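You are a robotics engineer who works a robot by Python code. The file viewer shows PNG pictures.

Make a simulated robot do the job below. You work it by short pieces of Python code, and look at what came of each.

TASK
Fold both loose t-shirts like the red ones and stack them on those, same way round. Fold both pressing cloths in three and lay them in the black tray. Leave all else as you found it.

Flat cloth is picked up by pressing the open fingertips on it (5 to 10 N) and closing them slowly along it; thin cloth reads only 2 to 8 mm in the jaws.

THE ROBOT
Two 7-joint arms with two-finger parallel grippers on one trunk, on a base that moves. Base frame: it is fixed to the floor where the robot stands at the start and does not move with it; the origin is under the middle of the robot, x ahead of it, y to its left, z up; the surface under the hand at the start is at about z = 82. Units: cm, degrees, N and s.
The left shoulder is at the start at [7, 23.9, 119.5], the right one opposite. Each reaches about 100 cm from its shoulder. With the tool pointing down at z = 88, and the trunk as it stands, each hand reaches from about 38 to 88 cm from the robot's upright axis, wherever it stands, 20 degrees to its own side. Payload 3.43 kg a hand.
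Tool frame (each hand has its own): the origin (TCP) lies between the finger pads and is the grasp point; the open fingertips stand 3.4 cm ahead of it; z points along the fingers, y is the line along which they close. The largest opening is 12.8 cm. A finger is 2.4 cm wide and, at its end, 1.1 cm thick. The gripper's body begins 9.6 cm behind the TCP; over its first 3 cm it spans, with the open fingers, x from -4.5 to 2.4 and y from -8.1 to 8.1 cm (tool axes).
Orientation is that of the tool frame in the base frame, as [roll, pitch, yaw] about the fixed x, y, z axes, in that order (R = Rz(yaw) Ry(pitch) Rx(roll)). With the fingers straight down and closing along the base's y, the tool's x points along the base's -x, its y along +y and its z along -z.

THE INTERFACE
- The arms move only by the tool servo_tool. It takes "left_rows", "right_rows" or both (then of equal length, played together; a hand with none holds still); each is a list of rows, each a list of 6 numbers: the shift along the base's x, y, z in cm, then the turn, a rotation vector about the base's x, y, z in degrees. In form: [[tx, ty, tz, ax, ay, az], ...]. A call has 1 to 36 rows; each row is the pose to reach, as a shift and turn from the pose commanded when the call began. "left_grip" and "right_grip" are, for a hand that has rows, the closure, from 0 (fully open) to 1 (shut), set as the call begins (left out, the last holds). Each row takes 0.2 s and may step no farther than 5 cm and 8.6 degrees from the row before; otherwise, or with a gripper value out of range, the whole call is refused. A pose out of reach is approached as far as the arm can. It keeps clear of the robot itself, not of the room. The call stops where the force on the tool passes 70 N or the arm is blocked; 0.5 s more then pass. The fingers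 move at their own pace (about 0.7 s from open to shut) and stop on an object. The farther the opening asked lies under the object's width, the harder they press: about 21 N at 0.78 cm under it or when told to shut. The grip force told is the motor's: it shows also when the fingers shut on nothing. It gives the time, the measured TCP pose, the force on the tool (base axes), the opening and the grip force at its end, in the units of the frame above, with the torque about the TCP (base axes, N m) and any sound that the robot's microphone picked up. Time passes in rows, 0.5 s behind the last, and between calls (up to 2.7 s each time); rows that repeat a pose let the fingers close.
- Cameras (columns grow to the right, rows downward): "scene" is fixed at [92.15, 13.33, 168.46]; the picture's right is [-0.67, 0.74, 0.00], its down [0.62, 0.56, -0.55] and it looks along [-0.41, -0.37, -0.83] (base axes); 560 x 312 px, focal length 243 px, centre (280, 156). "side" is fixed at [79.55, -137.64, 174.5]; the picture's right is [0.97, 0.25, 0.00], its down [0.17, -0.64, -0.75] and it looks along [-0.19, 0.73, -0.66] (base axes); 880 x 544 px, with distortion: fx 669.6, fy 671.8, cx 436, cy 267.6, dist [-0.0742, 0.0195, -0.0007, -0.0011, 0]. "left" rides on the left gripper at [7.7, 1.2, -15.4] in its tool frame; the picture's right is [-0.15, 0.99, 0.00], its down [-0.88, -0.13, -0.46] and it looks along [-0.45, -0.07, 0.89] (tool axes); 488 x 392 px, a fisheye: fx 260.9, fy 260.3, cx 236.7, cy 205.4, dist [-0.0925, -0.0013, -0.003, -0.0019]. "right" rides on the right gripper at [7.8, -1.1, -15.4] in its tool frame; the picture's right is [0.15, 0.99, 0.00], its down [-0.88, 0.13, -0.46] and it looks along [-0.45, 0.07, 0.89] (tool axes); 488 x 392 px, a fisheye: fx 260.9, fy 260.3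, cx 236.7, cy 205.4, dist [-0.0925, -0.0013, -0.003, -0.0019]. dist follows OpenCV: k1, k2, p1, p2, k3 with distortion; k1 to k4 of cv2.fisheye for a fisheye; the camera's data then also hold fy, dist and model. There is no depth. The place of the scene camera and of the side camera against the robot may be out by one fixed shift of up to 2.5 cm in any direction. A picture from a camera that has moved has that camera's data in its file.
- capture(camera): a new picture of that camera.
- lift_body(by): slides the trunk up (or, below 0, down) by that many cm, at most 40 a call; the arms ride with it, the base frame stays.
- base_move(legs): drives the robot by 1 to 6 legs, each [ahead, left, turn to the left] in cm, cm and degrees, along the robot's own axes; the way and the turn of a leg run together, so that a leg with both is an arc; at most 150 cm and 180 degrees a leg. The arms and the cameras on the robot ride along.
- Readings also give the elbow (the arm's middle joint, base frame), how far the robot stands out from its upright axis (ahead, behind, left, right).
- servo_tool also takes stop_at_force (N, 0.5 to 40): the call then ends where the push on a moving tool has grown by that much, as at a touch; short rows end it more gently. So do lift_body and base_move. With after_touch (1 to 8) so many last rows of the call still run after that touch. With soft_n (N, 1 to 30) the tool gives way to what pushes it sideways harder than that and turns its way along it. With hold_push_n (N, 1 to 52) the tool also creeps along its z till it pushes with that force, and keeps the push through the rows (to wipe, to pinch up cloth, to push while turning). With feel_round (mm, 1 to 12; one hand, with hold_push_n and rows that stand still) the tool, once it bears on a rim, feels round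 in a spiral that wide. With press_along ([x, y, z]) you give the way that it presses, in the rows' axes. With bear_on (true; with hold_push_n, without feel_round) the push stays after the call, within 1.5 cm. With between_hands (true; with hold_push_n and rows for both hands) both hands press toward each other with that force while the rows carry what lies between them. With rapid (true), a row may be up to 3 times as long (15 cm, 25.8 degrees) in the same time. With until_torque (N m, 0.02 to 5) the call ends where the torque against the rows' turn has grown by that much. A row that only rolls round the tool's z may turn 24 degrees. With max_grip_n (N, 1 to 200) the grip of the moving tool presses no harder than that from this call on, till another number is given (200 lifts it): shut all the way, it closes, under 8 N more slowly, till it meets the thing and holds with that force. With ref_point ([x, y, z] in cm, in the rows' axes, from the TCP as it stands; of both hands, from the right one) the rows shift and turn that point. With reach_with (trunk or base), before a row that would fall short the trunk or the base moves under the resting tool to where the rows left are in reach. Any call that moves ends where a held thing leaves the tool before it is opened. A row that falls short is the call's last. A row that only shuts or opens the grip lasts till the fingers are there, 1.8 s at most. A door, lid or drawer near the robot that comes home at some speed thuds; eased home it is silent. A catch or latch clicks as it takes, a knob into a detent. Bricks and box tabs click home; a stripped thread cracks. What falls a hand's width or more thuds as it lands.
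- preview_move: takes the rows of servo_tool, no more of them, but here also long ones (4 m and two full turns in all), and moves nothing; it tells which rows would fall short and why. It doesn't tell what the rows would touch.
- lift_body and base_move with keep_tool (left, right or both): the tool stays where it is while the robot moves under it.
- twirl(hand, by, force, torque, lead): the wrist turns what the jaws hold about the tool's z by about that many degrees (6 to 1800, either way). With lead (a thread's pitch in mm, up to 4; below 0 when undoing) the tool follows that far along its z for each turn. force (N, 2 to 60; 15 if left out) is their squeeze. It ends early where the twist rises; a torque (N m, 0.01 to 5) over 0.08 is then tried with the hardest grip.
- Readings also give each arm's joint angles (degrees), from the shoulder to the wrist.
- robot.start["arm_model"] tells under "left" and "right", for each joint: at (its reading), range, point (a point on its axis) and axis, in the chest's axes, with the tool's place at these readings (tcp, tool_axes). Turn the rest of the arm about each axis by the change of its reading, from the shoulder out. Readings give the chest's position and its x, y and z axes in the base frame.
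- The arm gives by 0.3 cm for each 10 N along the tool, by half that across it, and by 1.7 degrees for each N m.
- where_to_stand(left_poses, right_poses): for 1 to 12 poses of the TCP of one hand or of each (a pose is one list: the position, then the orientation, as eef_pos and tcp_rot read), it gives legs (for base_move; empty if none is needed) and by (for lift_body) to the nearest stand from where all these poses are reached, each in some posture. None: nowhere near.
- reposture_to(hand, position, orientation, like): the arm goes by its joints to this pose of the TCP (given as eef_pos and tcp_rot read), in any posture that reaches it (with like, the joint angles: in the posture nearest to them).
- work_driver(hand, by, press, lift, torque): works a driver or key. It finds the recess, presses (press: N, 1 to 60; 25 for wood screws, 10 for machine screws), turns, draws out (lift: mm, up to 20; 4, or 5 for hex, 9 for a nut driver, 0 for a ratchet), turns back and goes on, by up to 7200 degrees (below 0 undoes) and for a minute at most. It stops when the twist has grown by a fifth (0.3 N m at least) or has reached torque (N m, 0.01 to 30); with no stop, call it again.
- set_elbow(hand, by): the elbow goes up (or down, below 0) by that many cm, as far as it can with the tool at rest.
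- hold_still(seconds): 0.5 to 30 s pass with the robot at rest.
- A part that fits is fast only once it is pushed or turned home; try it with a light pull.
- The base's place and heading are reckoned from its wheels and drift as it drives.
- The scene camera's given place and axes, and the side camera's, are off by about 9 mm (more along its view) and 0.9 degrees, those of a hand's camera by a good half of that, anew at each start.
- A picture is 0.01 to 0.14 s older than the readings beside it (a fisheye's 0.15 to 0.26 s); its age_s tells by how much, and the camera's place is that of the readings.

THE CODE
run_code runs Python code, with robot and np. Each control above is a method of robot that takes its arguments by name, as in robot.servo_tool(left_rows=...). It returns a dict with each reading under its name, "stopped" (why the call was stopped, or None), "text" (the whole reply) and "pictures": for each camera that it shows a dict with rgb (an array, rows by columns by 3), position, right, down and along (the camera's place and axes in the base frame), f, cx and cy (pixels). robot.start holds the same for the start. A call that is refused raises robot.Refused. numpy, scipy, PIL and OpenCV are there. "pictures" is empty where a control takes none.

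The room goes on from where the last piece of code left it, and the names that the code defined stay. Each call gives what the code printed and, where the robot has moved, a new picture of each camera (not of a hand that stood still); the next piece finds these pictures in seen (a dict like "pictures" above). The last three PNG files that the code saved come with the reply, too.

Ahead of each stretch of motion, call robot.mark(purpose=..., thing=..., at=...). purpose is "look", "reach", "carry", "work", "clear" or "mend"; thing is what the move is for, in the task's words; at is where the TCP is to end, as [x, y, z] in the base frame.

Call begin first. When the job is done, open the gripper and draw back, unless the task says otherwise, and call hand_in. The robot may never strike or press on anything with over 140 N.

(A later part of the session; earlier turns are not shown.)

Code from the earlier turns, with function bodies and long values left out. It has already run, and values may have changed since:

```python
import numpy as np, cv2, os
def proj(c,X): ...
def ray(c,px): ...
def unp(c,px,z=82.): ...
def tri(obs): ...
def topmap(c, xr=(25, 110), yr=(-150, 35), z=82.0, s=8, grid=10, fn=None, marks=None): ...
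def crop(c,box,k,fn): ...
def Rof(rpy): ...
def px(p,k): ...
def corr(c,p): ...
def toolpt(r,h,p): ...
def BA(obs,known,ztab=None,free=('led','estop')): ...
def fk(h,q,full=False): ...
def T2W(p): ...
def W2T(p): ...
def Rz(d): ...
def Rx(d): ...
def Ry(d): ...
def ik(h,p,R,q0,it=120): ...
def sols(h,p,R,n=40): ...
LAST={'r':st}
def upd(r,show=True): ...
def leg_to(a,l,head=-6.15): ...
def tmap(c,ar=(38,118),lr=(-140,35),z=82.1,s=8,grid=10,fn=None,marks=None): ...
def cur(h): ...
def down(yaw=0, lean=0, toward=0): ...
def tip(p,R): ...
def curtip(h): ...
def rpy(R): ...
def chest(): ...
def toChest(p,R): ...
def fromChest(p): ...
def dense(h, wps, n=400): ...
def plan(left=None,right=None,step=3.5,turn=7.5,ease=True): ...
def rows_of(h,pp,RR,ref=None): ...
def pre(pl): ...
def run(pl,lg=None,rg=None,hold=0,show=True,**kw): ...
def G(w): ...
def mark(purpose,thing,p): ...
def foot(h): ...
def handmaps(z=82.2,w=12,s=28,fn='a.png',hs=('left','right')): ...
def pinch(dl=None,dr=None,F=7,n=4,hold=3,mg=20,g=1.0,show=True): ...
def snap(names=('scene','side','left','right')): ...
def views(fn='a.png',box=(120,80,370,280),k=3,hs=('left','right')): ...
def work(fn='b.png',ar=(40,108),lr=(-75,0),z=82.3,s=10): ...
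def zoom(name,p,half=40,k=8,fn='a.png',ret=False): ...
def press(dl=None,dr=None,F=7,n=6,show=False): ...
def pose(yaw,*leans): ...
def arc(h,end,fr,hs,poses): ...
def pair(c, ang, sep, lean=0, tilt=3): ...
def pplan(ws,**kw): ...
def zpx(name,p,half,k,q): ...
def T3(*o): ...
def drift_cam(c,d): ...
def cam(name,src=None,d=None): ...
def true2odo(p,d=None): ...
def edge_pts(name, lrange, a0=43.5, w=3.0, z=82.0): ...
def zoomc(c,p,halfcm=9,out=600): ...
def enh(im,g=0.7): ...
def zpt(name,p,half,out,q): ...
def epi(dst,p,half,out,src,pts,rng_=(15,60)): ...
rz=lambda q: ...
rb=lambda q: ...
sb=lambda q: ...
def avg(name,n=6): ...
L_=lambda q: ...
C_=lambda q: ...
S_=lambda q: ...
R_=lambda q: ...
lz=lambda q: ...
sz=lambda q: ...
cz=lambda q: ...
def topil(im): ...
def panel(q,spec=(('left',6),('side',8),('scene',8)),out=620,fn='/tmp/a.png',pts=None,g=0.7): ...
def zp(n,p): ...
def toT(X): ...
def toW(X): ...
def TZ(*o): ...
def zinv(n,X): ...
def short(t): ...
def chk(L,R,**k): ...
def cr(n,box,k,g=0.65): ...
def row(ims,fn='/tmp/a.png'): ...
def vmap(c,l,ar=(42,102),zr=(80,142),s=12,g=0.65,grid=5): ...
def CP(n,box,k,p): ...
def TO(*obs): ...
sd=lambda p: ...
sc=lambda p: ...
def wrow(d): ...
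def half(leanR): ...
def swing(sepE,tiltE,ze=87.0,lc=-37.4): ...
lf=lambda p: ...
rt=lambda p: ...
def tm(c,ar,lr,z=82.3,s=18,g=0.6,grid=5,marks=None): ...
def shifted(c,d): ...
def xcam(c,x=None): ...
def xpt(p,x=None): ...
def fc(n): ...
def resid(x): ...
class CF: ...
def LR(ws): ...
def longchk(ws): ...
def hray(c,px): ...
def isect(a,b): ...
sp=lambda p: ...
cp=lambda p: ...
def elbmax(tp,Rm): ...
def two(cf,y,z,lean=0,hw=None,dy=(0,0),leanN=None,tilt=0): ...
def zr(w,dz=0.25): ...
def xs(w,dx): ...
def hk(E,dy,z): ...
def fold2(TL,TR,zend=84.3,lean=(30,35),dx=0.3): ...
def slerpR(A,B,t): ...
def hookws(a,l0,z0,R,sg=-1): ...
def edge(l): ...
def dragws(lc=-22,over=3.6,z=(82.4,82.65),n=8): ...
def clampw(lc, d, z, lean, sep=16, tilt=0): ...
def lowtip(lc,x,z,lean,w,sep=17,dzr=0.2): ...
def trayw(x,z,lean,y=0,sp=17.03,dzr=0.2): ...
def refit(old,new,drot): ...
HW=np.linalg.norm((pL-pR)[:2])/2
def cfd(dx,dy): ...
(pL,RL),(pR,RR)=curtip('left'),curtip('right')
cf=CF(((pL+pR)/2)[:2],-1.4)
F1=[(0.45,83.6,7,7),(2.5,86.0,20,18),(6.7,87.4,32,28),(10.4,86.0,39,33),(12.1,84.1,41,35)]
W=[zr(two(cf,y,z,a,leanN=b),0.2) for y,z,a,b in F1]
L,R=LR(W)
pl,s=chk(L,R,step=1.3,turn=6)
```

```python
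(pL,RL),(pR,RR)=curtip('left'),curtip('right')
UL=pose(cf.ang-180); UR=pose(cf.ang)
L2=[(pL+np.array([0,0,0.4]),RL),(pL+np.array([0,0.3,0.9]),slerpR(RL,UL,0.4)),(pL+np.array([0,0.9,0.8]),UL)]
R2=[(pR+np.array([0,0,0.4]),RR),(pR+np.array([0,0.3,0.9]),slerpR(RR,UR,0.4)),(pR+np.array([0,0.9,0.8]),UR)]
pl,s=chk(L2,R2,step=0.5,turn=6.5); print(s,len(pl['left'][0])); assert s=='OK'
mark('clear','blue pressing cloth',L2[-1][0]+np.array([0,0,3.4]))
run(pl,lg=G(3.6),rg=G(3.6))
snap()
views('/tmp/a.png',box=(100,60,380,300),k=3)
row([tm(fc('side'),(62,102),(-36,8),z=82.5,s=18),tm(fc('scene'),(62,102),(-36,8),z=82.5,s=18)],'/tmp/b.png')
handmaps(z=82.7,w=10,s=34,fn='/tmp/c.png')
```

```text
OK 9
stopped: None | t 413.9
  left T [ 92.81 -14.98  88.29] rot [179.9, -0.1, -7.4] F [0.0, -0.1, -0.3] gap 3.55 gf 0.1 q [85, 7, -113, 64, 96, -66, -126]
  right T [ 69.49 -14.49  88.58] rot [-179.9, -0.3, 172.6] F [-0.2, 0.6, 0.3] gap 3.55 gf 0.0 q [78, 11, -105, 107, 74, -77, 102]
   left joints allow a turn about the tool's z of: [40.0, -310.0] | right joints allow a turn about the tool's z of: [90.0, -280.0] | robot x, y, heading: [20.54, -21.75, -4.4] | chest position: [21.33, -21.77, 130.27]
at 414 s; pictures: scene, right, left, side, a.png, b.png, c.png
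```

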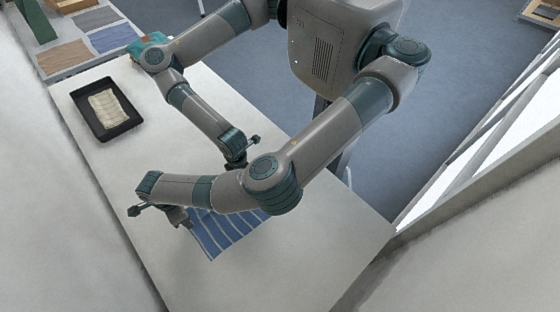

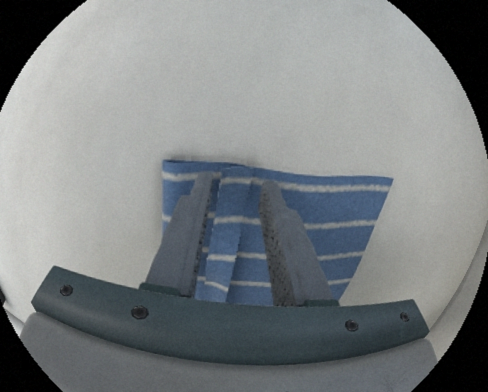

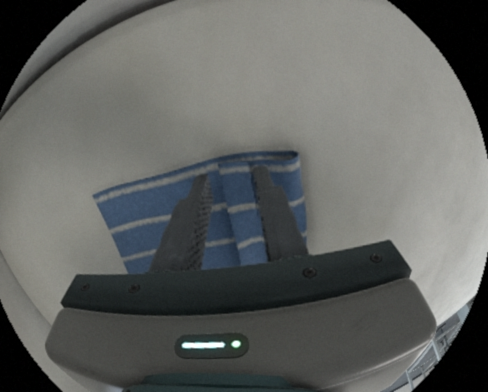

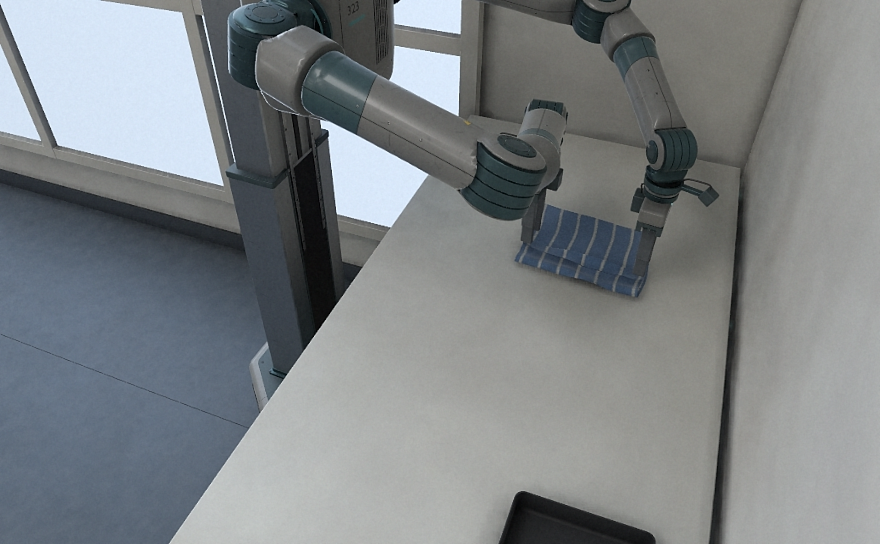

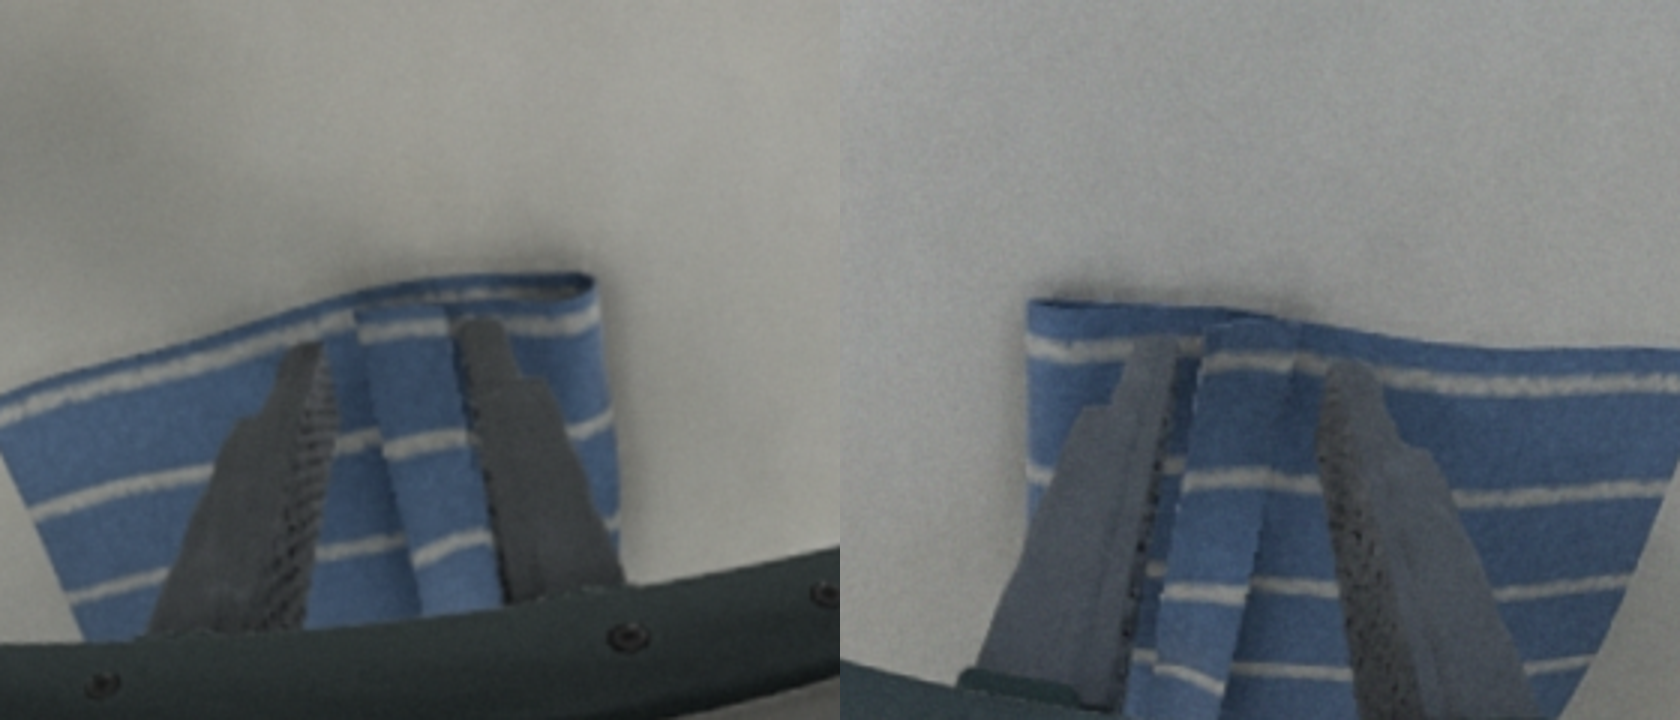

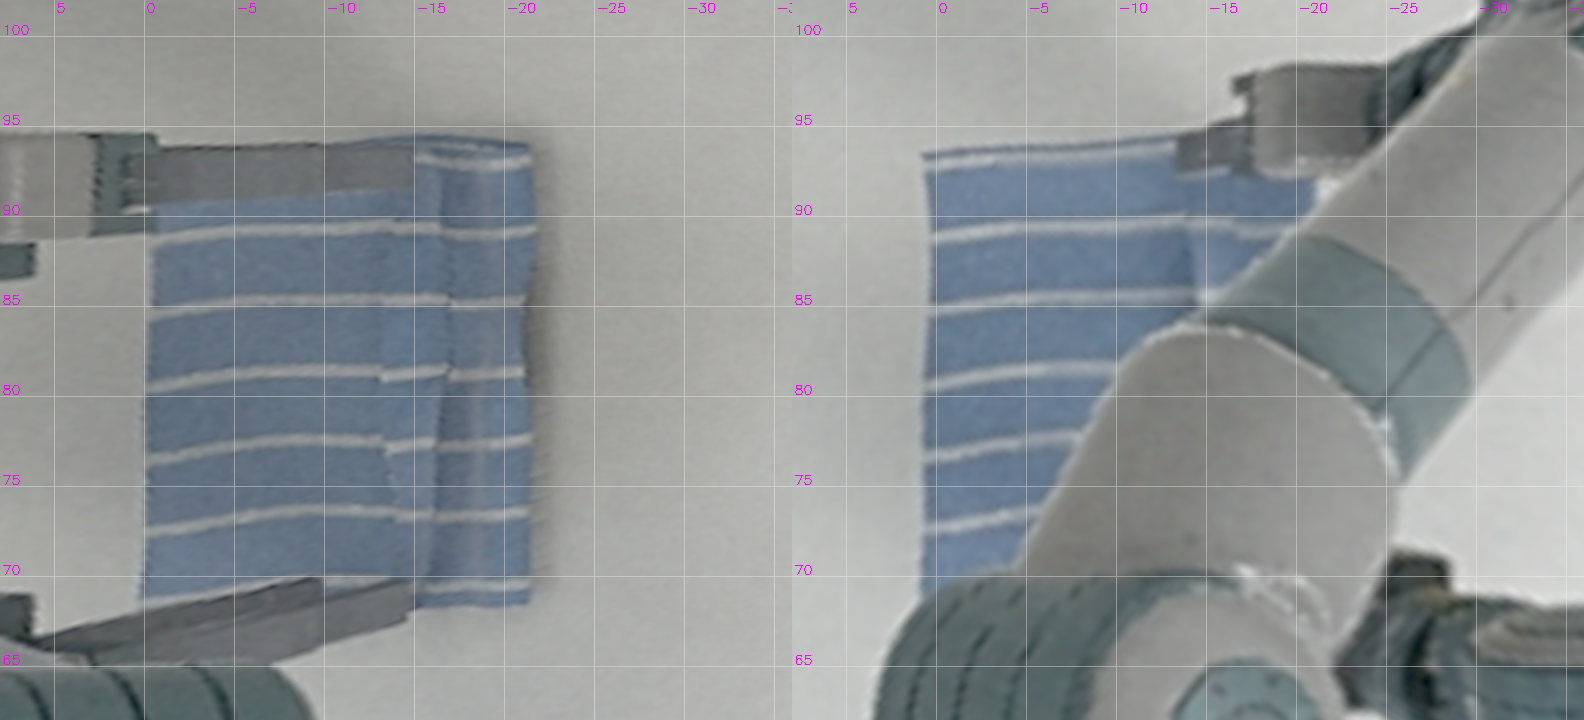

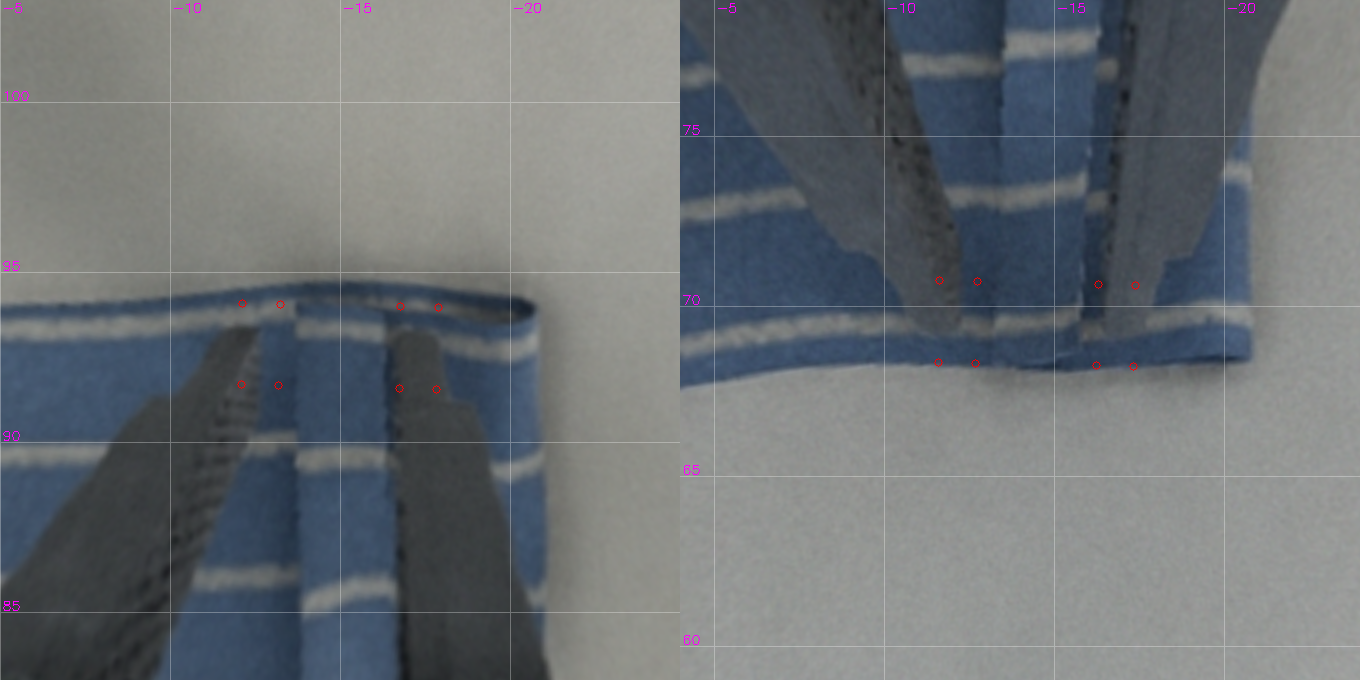

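```python
arcp=[(0.7,0.02),(1.25,0.12),(1.95,0.75),(2.95,1.45),(4.2,1.7),(6.0,1.15),(7.6,0.7)]
def hookws(a,l0,z0,R,sg=-1,da=0,zs=84.4):
    ws=[(np.array([a,l0,zs]),R),(np.array([a,l0,z0+0.6]),R),(np.array([a,l0,z0]),R)]
    ws+=[(np.array([a+da*f,l0+sg*f,z0+r]),R) for f,r in arcp]
    return ws
Lw=hookws(92.7,-13.25,82.36,UL,1,0.02); Rw=hookws(69.55,-12.65,82.63,UR,1,0.0)
pl,s=chk(Lw,Rw,step=0.8); print(s,len(pl['left'][0])); assert s=='OK'
mark('work','blue pressing cloth',Lw[-1][0]+np.array([0,0,3.4]))
r=run(pl,lg=G(7.8),rg=G(7.8),show=False); print(r['stopped'])
Lh=[(np.array([92.2,-2.6,83.7]),pose(-181.8))]; Rh=[(np.array([68.75,-1.8,83.95]),pose(-1.8))]
pl,s=chk(Lh,Rh,step=1.6); print(s); assert s=='OK'
mark('reach','blue pressing cloth',Lh[-1][0]+np.array([0,0,3.4]))
run(pl,lg=G(4.6),rg=G(4.6))
snap()
row([tm(cam('left'),(84,100),(-25,5),z=82.2,s=30,g=0.7),tm(cam('right'),(62,78),(-25,5),z=82.2,s=30,g=0.7)],'/tmp/a.png')
row([tm(fc('side'),(62,102),(-36,8),z=82.3,s=18),tm(fc('scene'),(62,102),(-36,8),z=82.3,s=18)],'/tmp/b.png')
handmaps(z=82.15,w=8,s=42,fn='/tmp/c.png')
```

```text
OK 17
None
OK
stopped: None | t 419.7
  left T [92.23 -2.67 87.15] rot [-179.8, -0.2, -8.0] F [0.1, -0.5, -0.1] gap 4.58 gf 0.1 q [85, 21, -114, 73, 93, -64, -131]
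  right T [68.81 -1.78 87.34] rot [-180.0, -0.3, 172.1] F [-0.3, -0.6, 0.4] gap 4.63 gf 0.0 q [76, -5, -104, 90, 75, -78, 102]
   left joints allow a turn about the tool's z of: [40.0, -310.0] | right joints allow a turn about the tool's z of: [90.0, -270.0] | robot x, y, heading: [20.54, -21.75, -4.4] | chest position: [21.33, -21.66, 130.31]
at 420 s; pictures: scene, right, left, side, a.png, b.png, c.png
```

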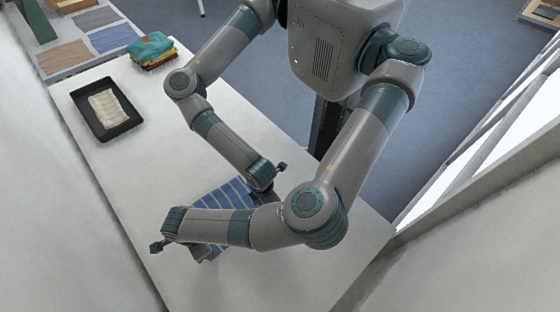

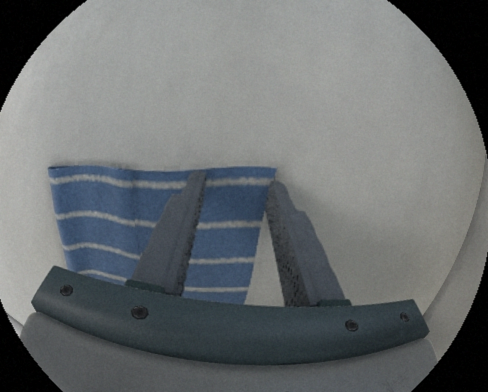

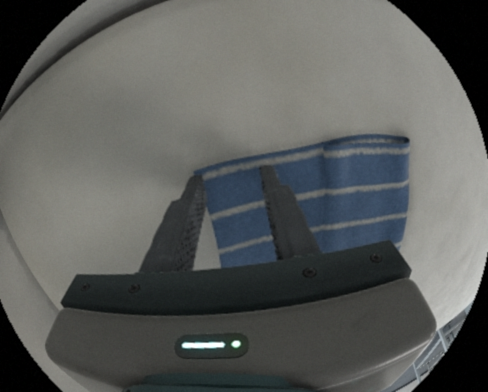

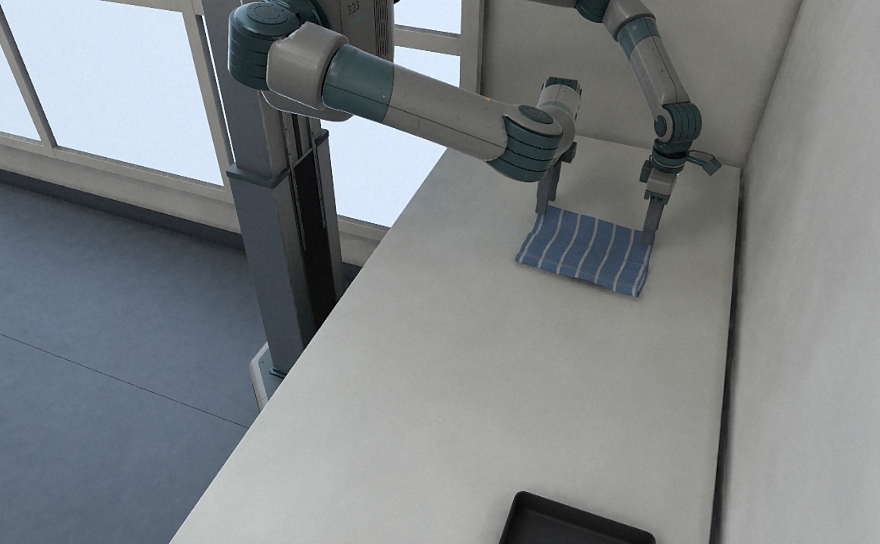

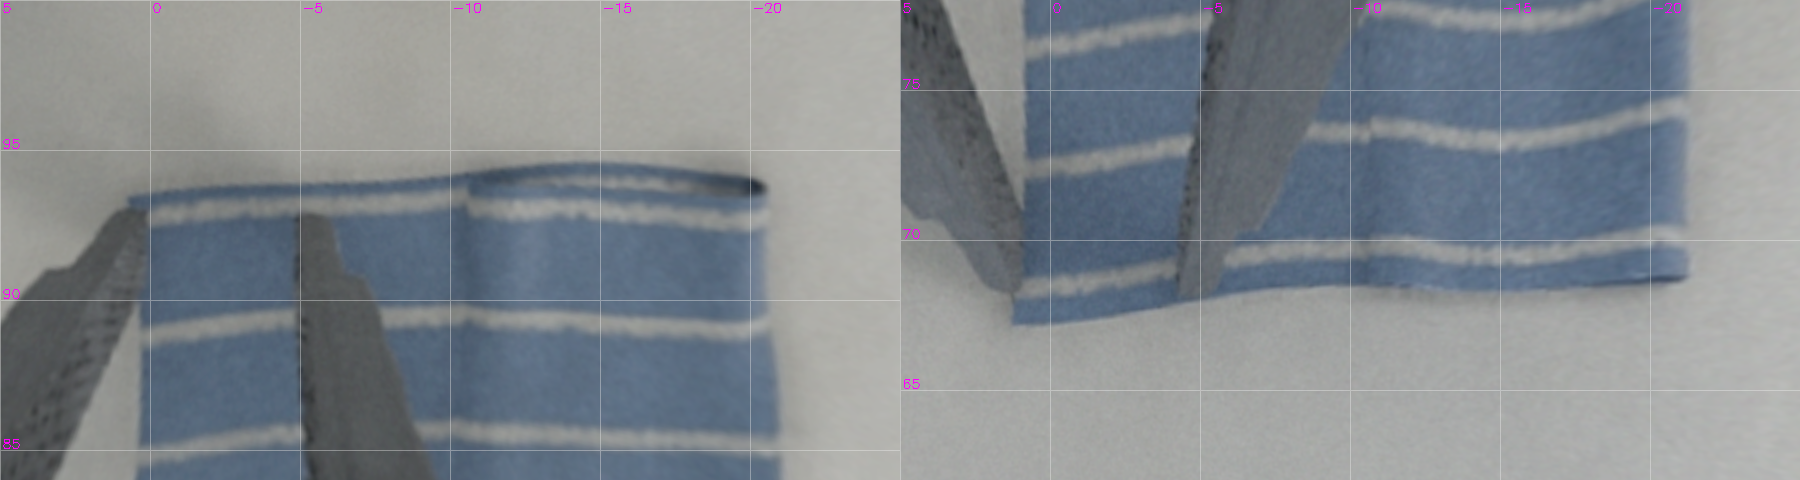

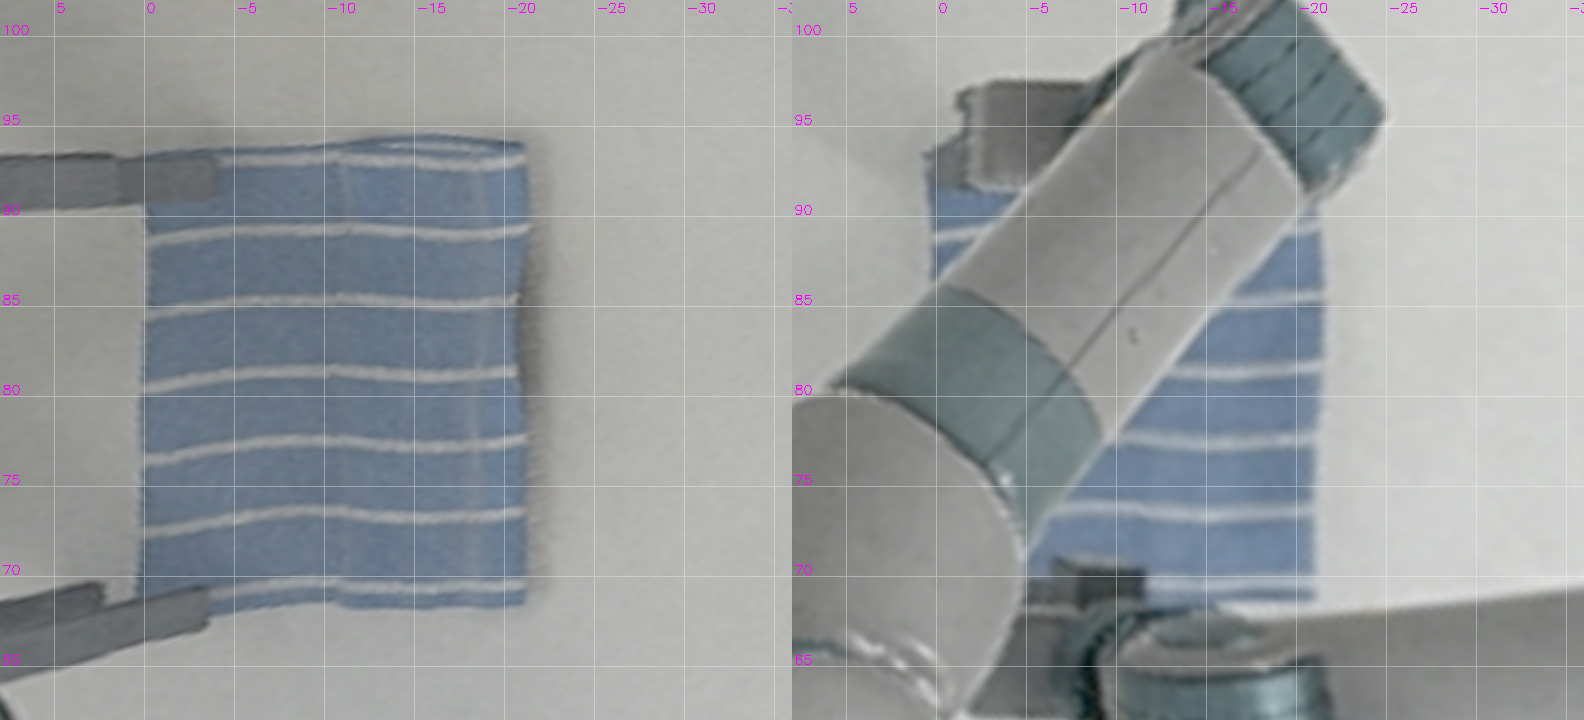

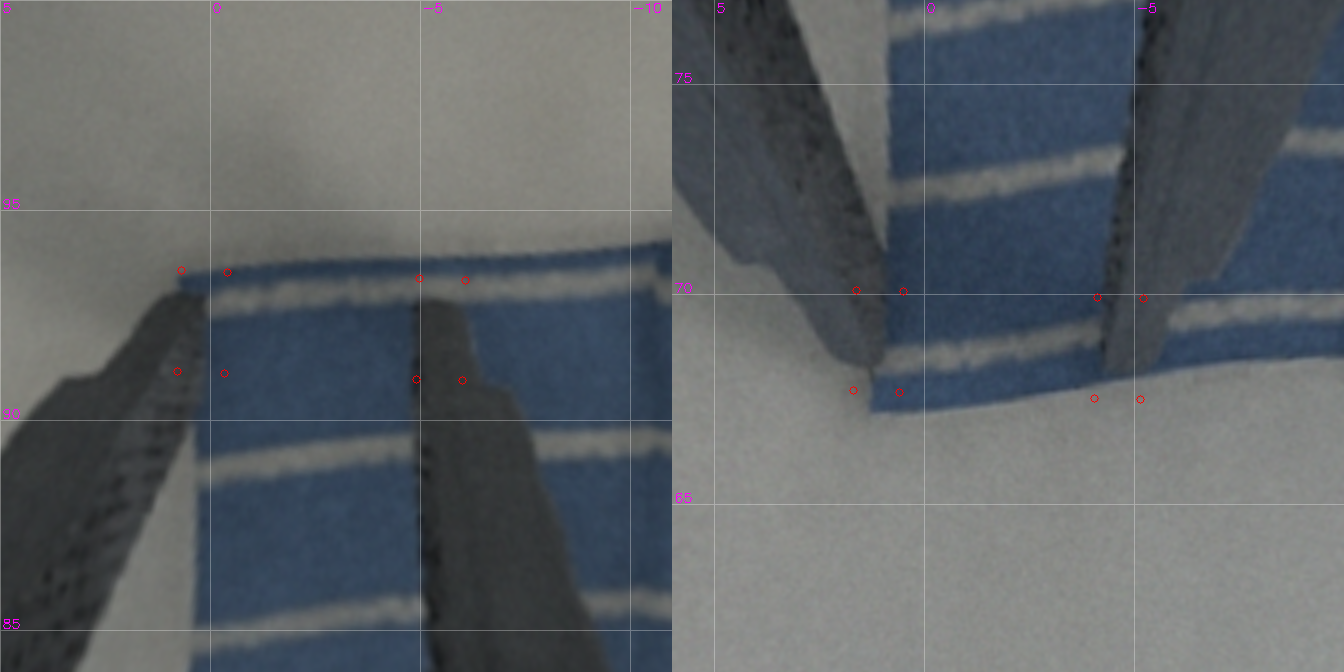

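```python
(pL,RL),(pR,RR)=curtip('left'),curtip('right')
L=[(np.array([pL[0]-0.12,pL[1]+0.42,82.65]),pose(-181.6))]; R=[(np.array([pR[0]+0.2,pR[1]+0.03,82.92]),pose(-1.6))]
pl,s=chk(L,R,step=0.8); assert s=='OK'
mark('reach','blue pressing cloth',L[0][0]+np.array([0,0,2.9]))
run(pl,show=False)
r=press((0,0),(0,0),F=8,n=5,show=False)
r=pinch((0,0,0),(0,0,0),F=8,n=4,hold=3,mg=15)
snap()
views('/tmp/a.png',box=(100,60,380,300),k=3)
row([tm(cam('left'),(84,100),(-25,5),z=82.2,s=30,g=0.7),tm(cam('right'),(62,78),(-25,5),z=82.2,s=30,g=0.7)],'/tmp/b.png')
row([tm(fc('side'),(62,102),(-36,8),z=82.3,s=18),tm(fc('scene'),(62,102),(-36,8),z=82.3,s=18)],'/tmp/c.png')
```

```text
stopped: None | t 424.7
  left T [92.18 -2.21 85.55] rot [179.7, -0.1, -8.0] F [-1.6, -0.7, 8.4] gap 0.4 gf 13.7 q [83, 21, -113, 71, 92, -63, -133]
  right T [68.95 -1.71 85.8 ] rot [179.9, 0.5, 172.2] F [1.6, 1.3, 7.4] gap 0.27 gf 13.0 q [74, -6, -105, 89, 73, -77, 102]
   left joints allow a turn about the tool's z of: [30.0, -310.0] | right joints allow a turn about the tool's z of: [100.0, -270.0] | robot x, y, heading: [20.54, -21.75, -4.4] | chest position: [21.15, -21.65, 130.31]
at 425 s; pictures: scene, right, left, side, a.png, b.png, c.png
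```

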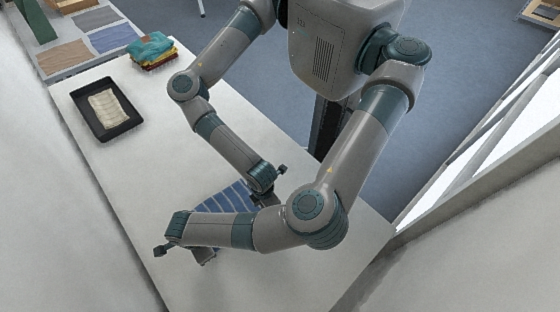

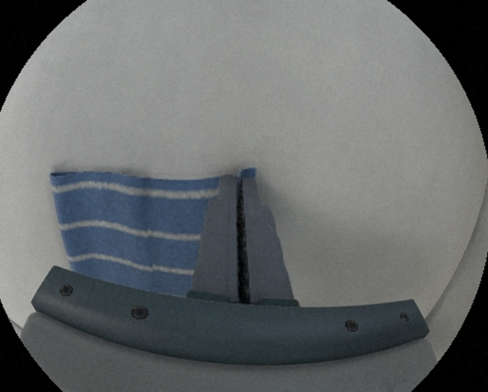

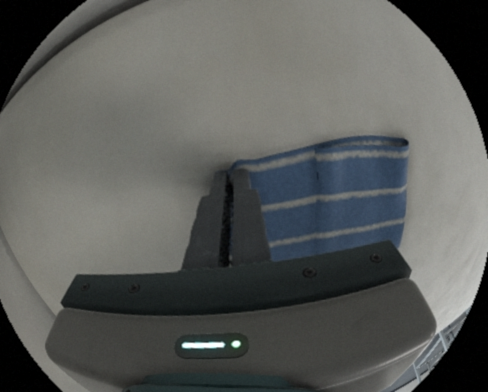

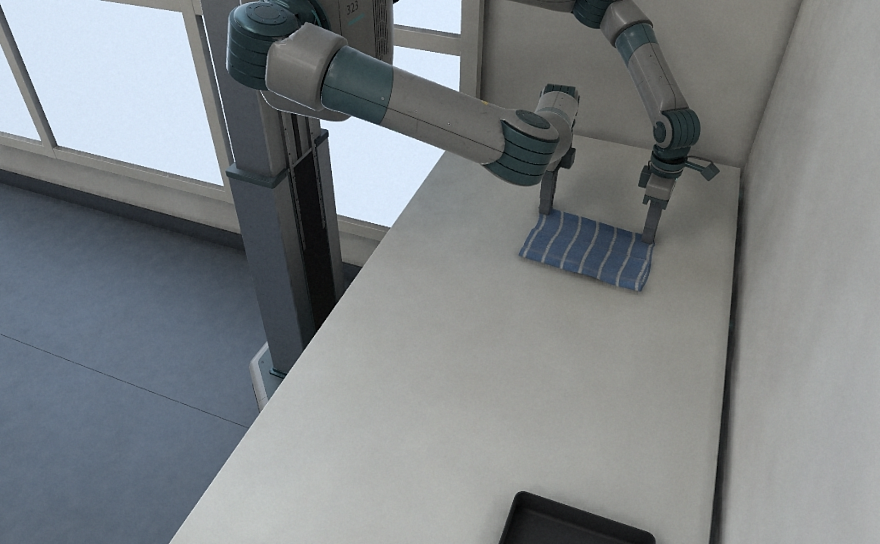

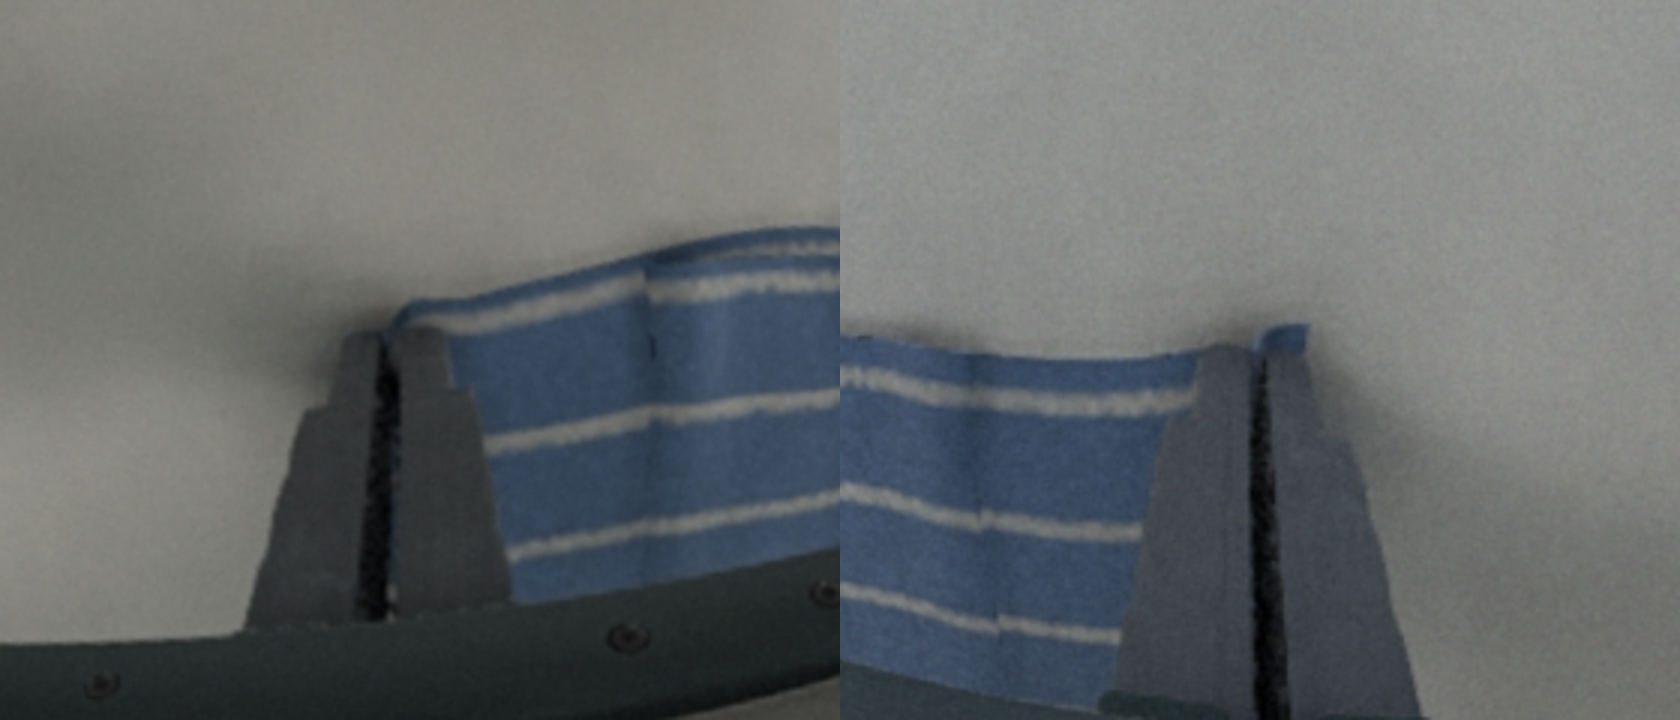

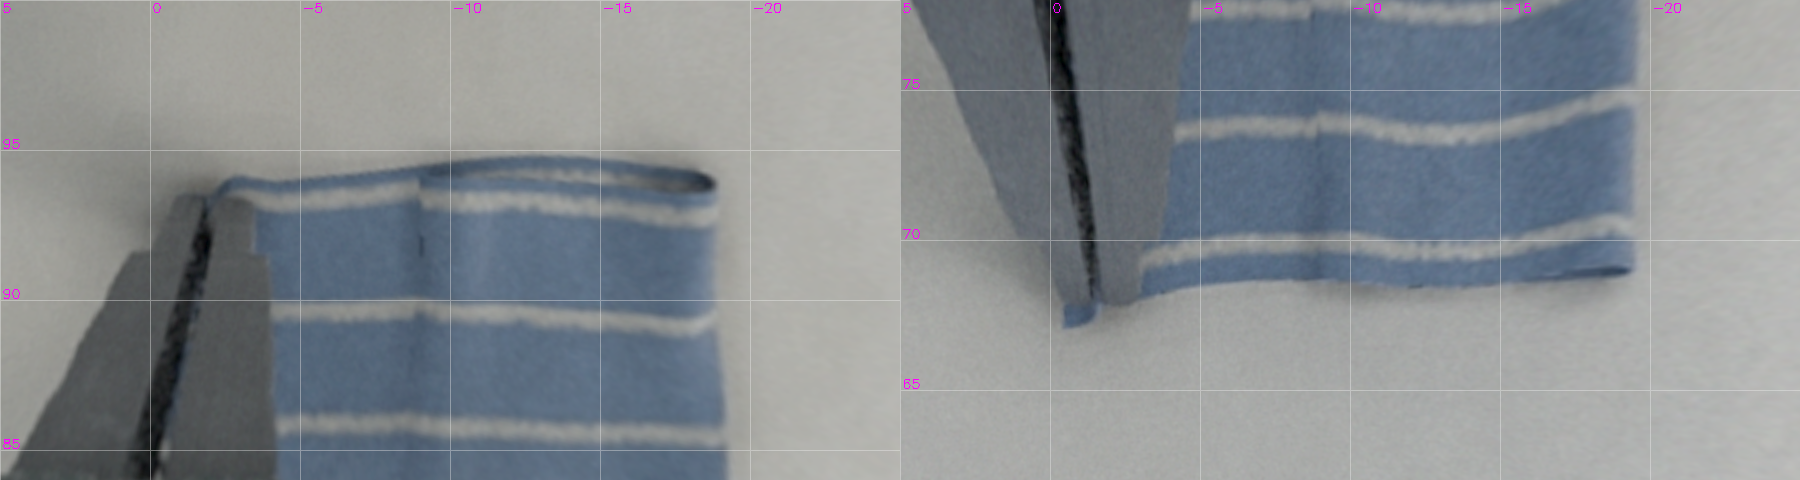

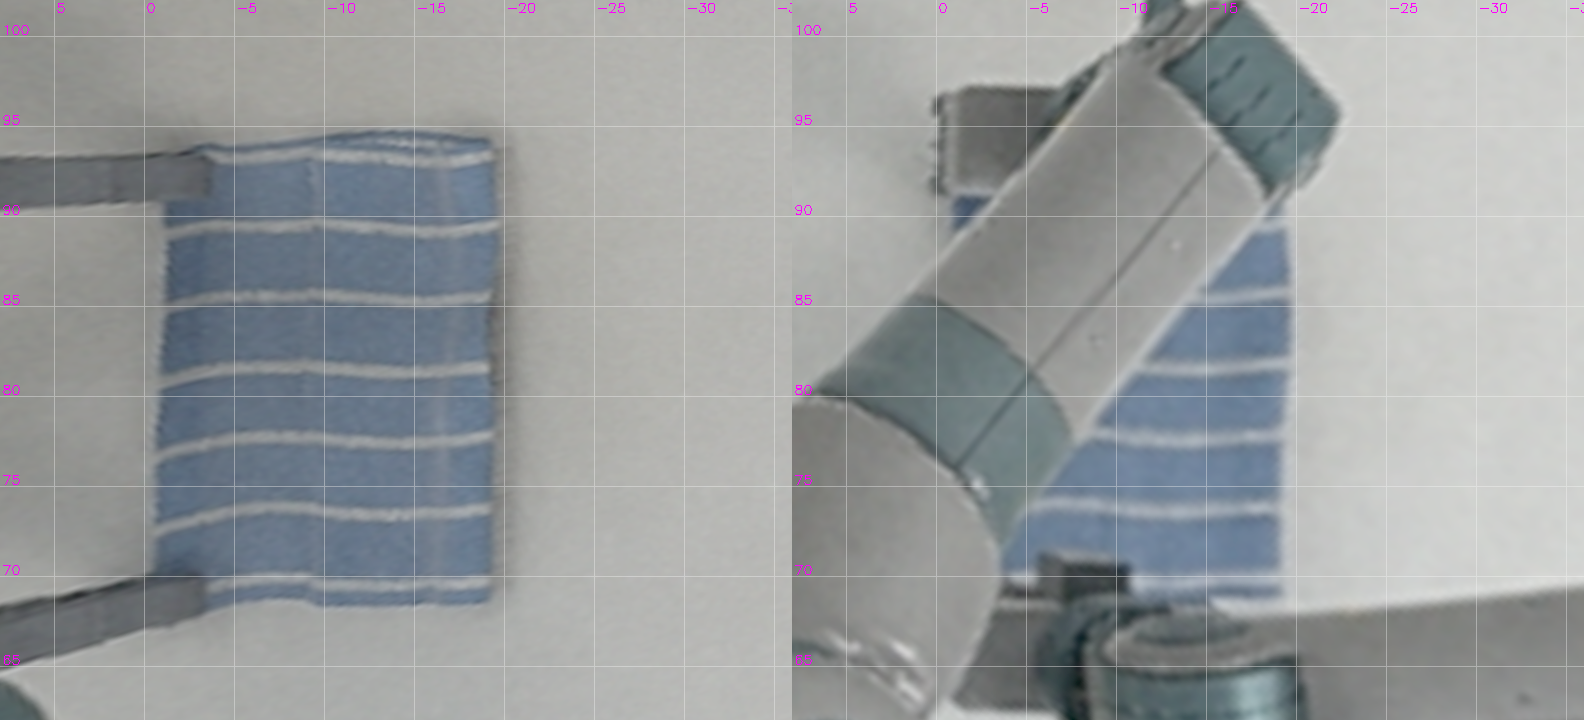

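```python
(pL,RL),(pR,RR)=curtip('left'),curtip('right')
cf=CF(((pL+pR)/2)[:2],float(np.degrees(np.arctan2(*(pL-pR)[1::-1])))); HW=np.linalg.norm((pL-pR)[:2])/2; dL=dR=0; print(cf.O,cf.ang,HW)
def fold2b(TL,TR,lean,dx):
    ws=[]
    for f,z,k in ((0.035,83.6,0.18),(0.2,86.0,0.5),(0.55,87.5,0.78),(0.86,86.1,0.95),(1,84.3,1)):
        ws.append(zr(xs(two(cf,0,z,-lean[0]*k,dy=(-TL*f,-TR*f),leanN=-lean[1]*k),dx*f),0.2))
    return ws
for lean in ((33,36),(30,35),(26,35)):
    W=fold2b(11.9,12.4,lean,0.6)
    L,R=LR(W); pl,s=chk(L,R,step=1.3,turn=6); print(lean,s,len(pl['left'][0]),elbmax(*L[-1]))
    if s=='OK': break
assert s=='OK'
mark('work','blue pressing cloth',L[-1][0]-3.4*L[-1][1][:,2])
run(pl,lg=1,rg=1,max_grip_n=200)
snap()
views('/tmp/a.png',box=(100,60,380,300),k=3)
row([tm(fc('side'),(62,102),(-30,8),z=82.5,s=18),tm(fc('scene'),(62,102),(-30,8),z=82.5,s=18)],'/tmp/b.png')
row([tm(cam('left'),(84,100),(-25,5),z=82.5,s=30,g=0.7),tm(cam('right'),(62,78),(-25,5),z=82.5,s=30,g=0.7)],'/tmp/c.png')
```

```text
[80.58126613 -1.96680809] -1.2779463060184715 11.603976813904499
(33, 36) OK 15 (array([ 68. ,  -7. , 115.9]), np.float64(75.1))
stopped: None | t 429.0
  left T [ 92.45 -15.9   86.71] rot [-146.8, 0.1, -7.2] F [-0.6, 0.7, -0.7] gap 0.26 gf 20.7 q [78, -15, -121, 37, 85, -90, -127]
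  right T [ 69.26 -16.16  86.95] rot [143.9, -0.3, 172.7] F [0.2, 0.7, -0.8] gap 0.26 gf 21.4 q [65, 33, -99, 116, 61, -44, 90]
   left joints allow a turn about the tool's z of: [40.0, -300.0] | right joints allow a turn about the tool's z of: [140.0, -350.0] | robot x, y, heading: [20.54, -21.75, -4.4] | chest position: [21.28, -21.91, 130.24]
at 429 s; pictures: scene, right, left, side, a.png, b.png, c.png
```

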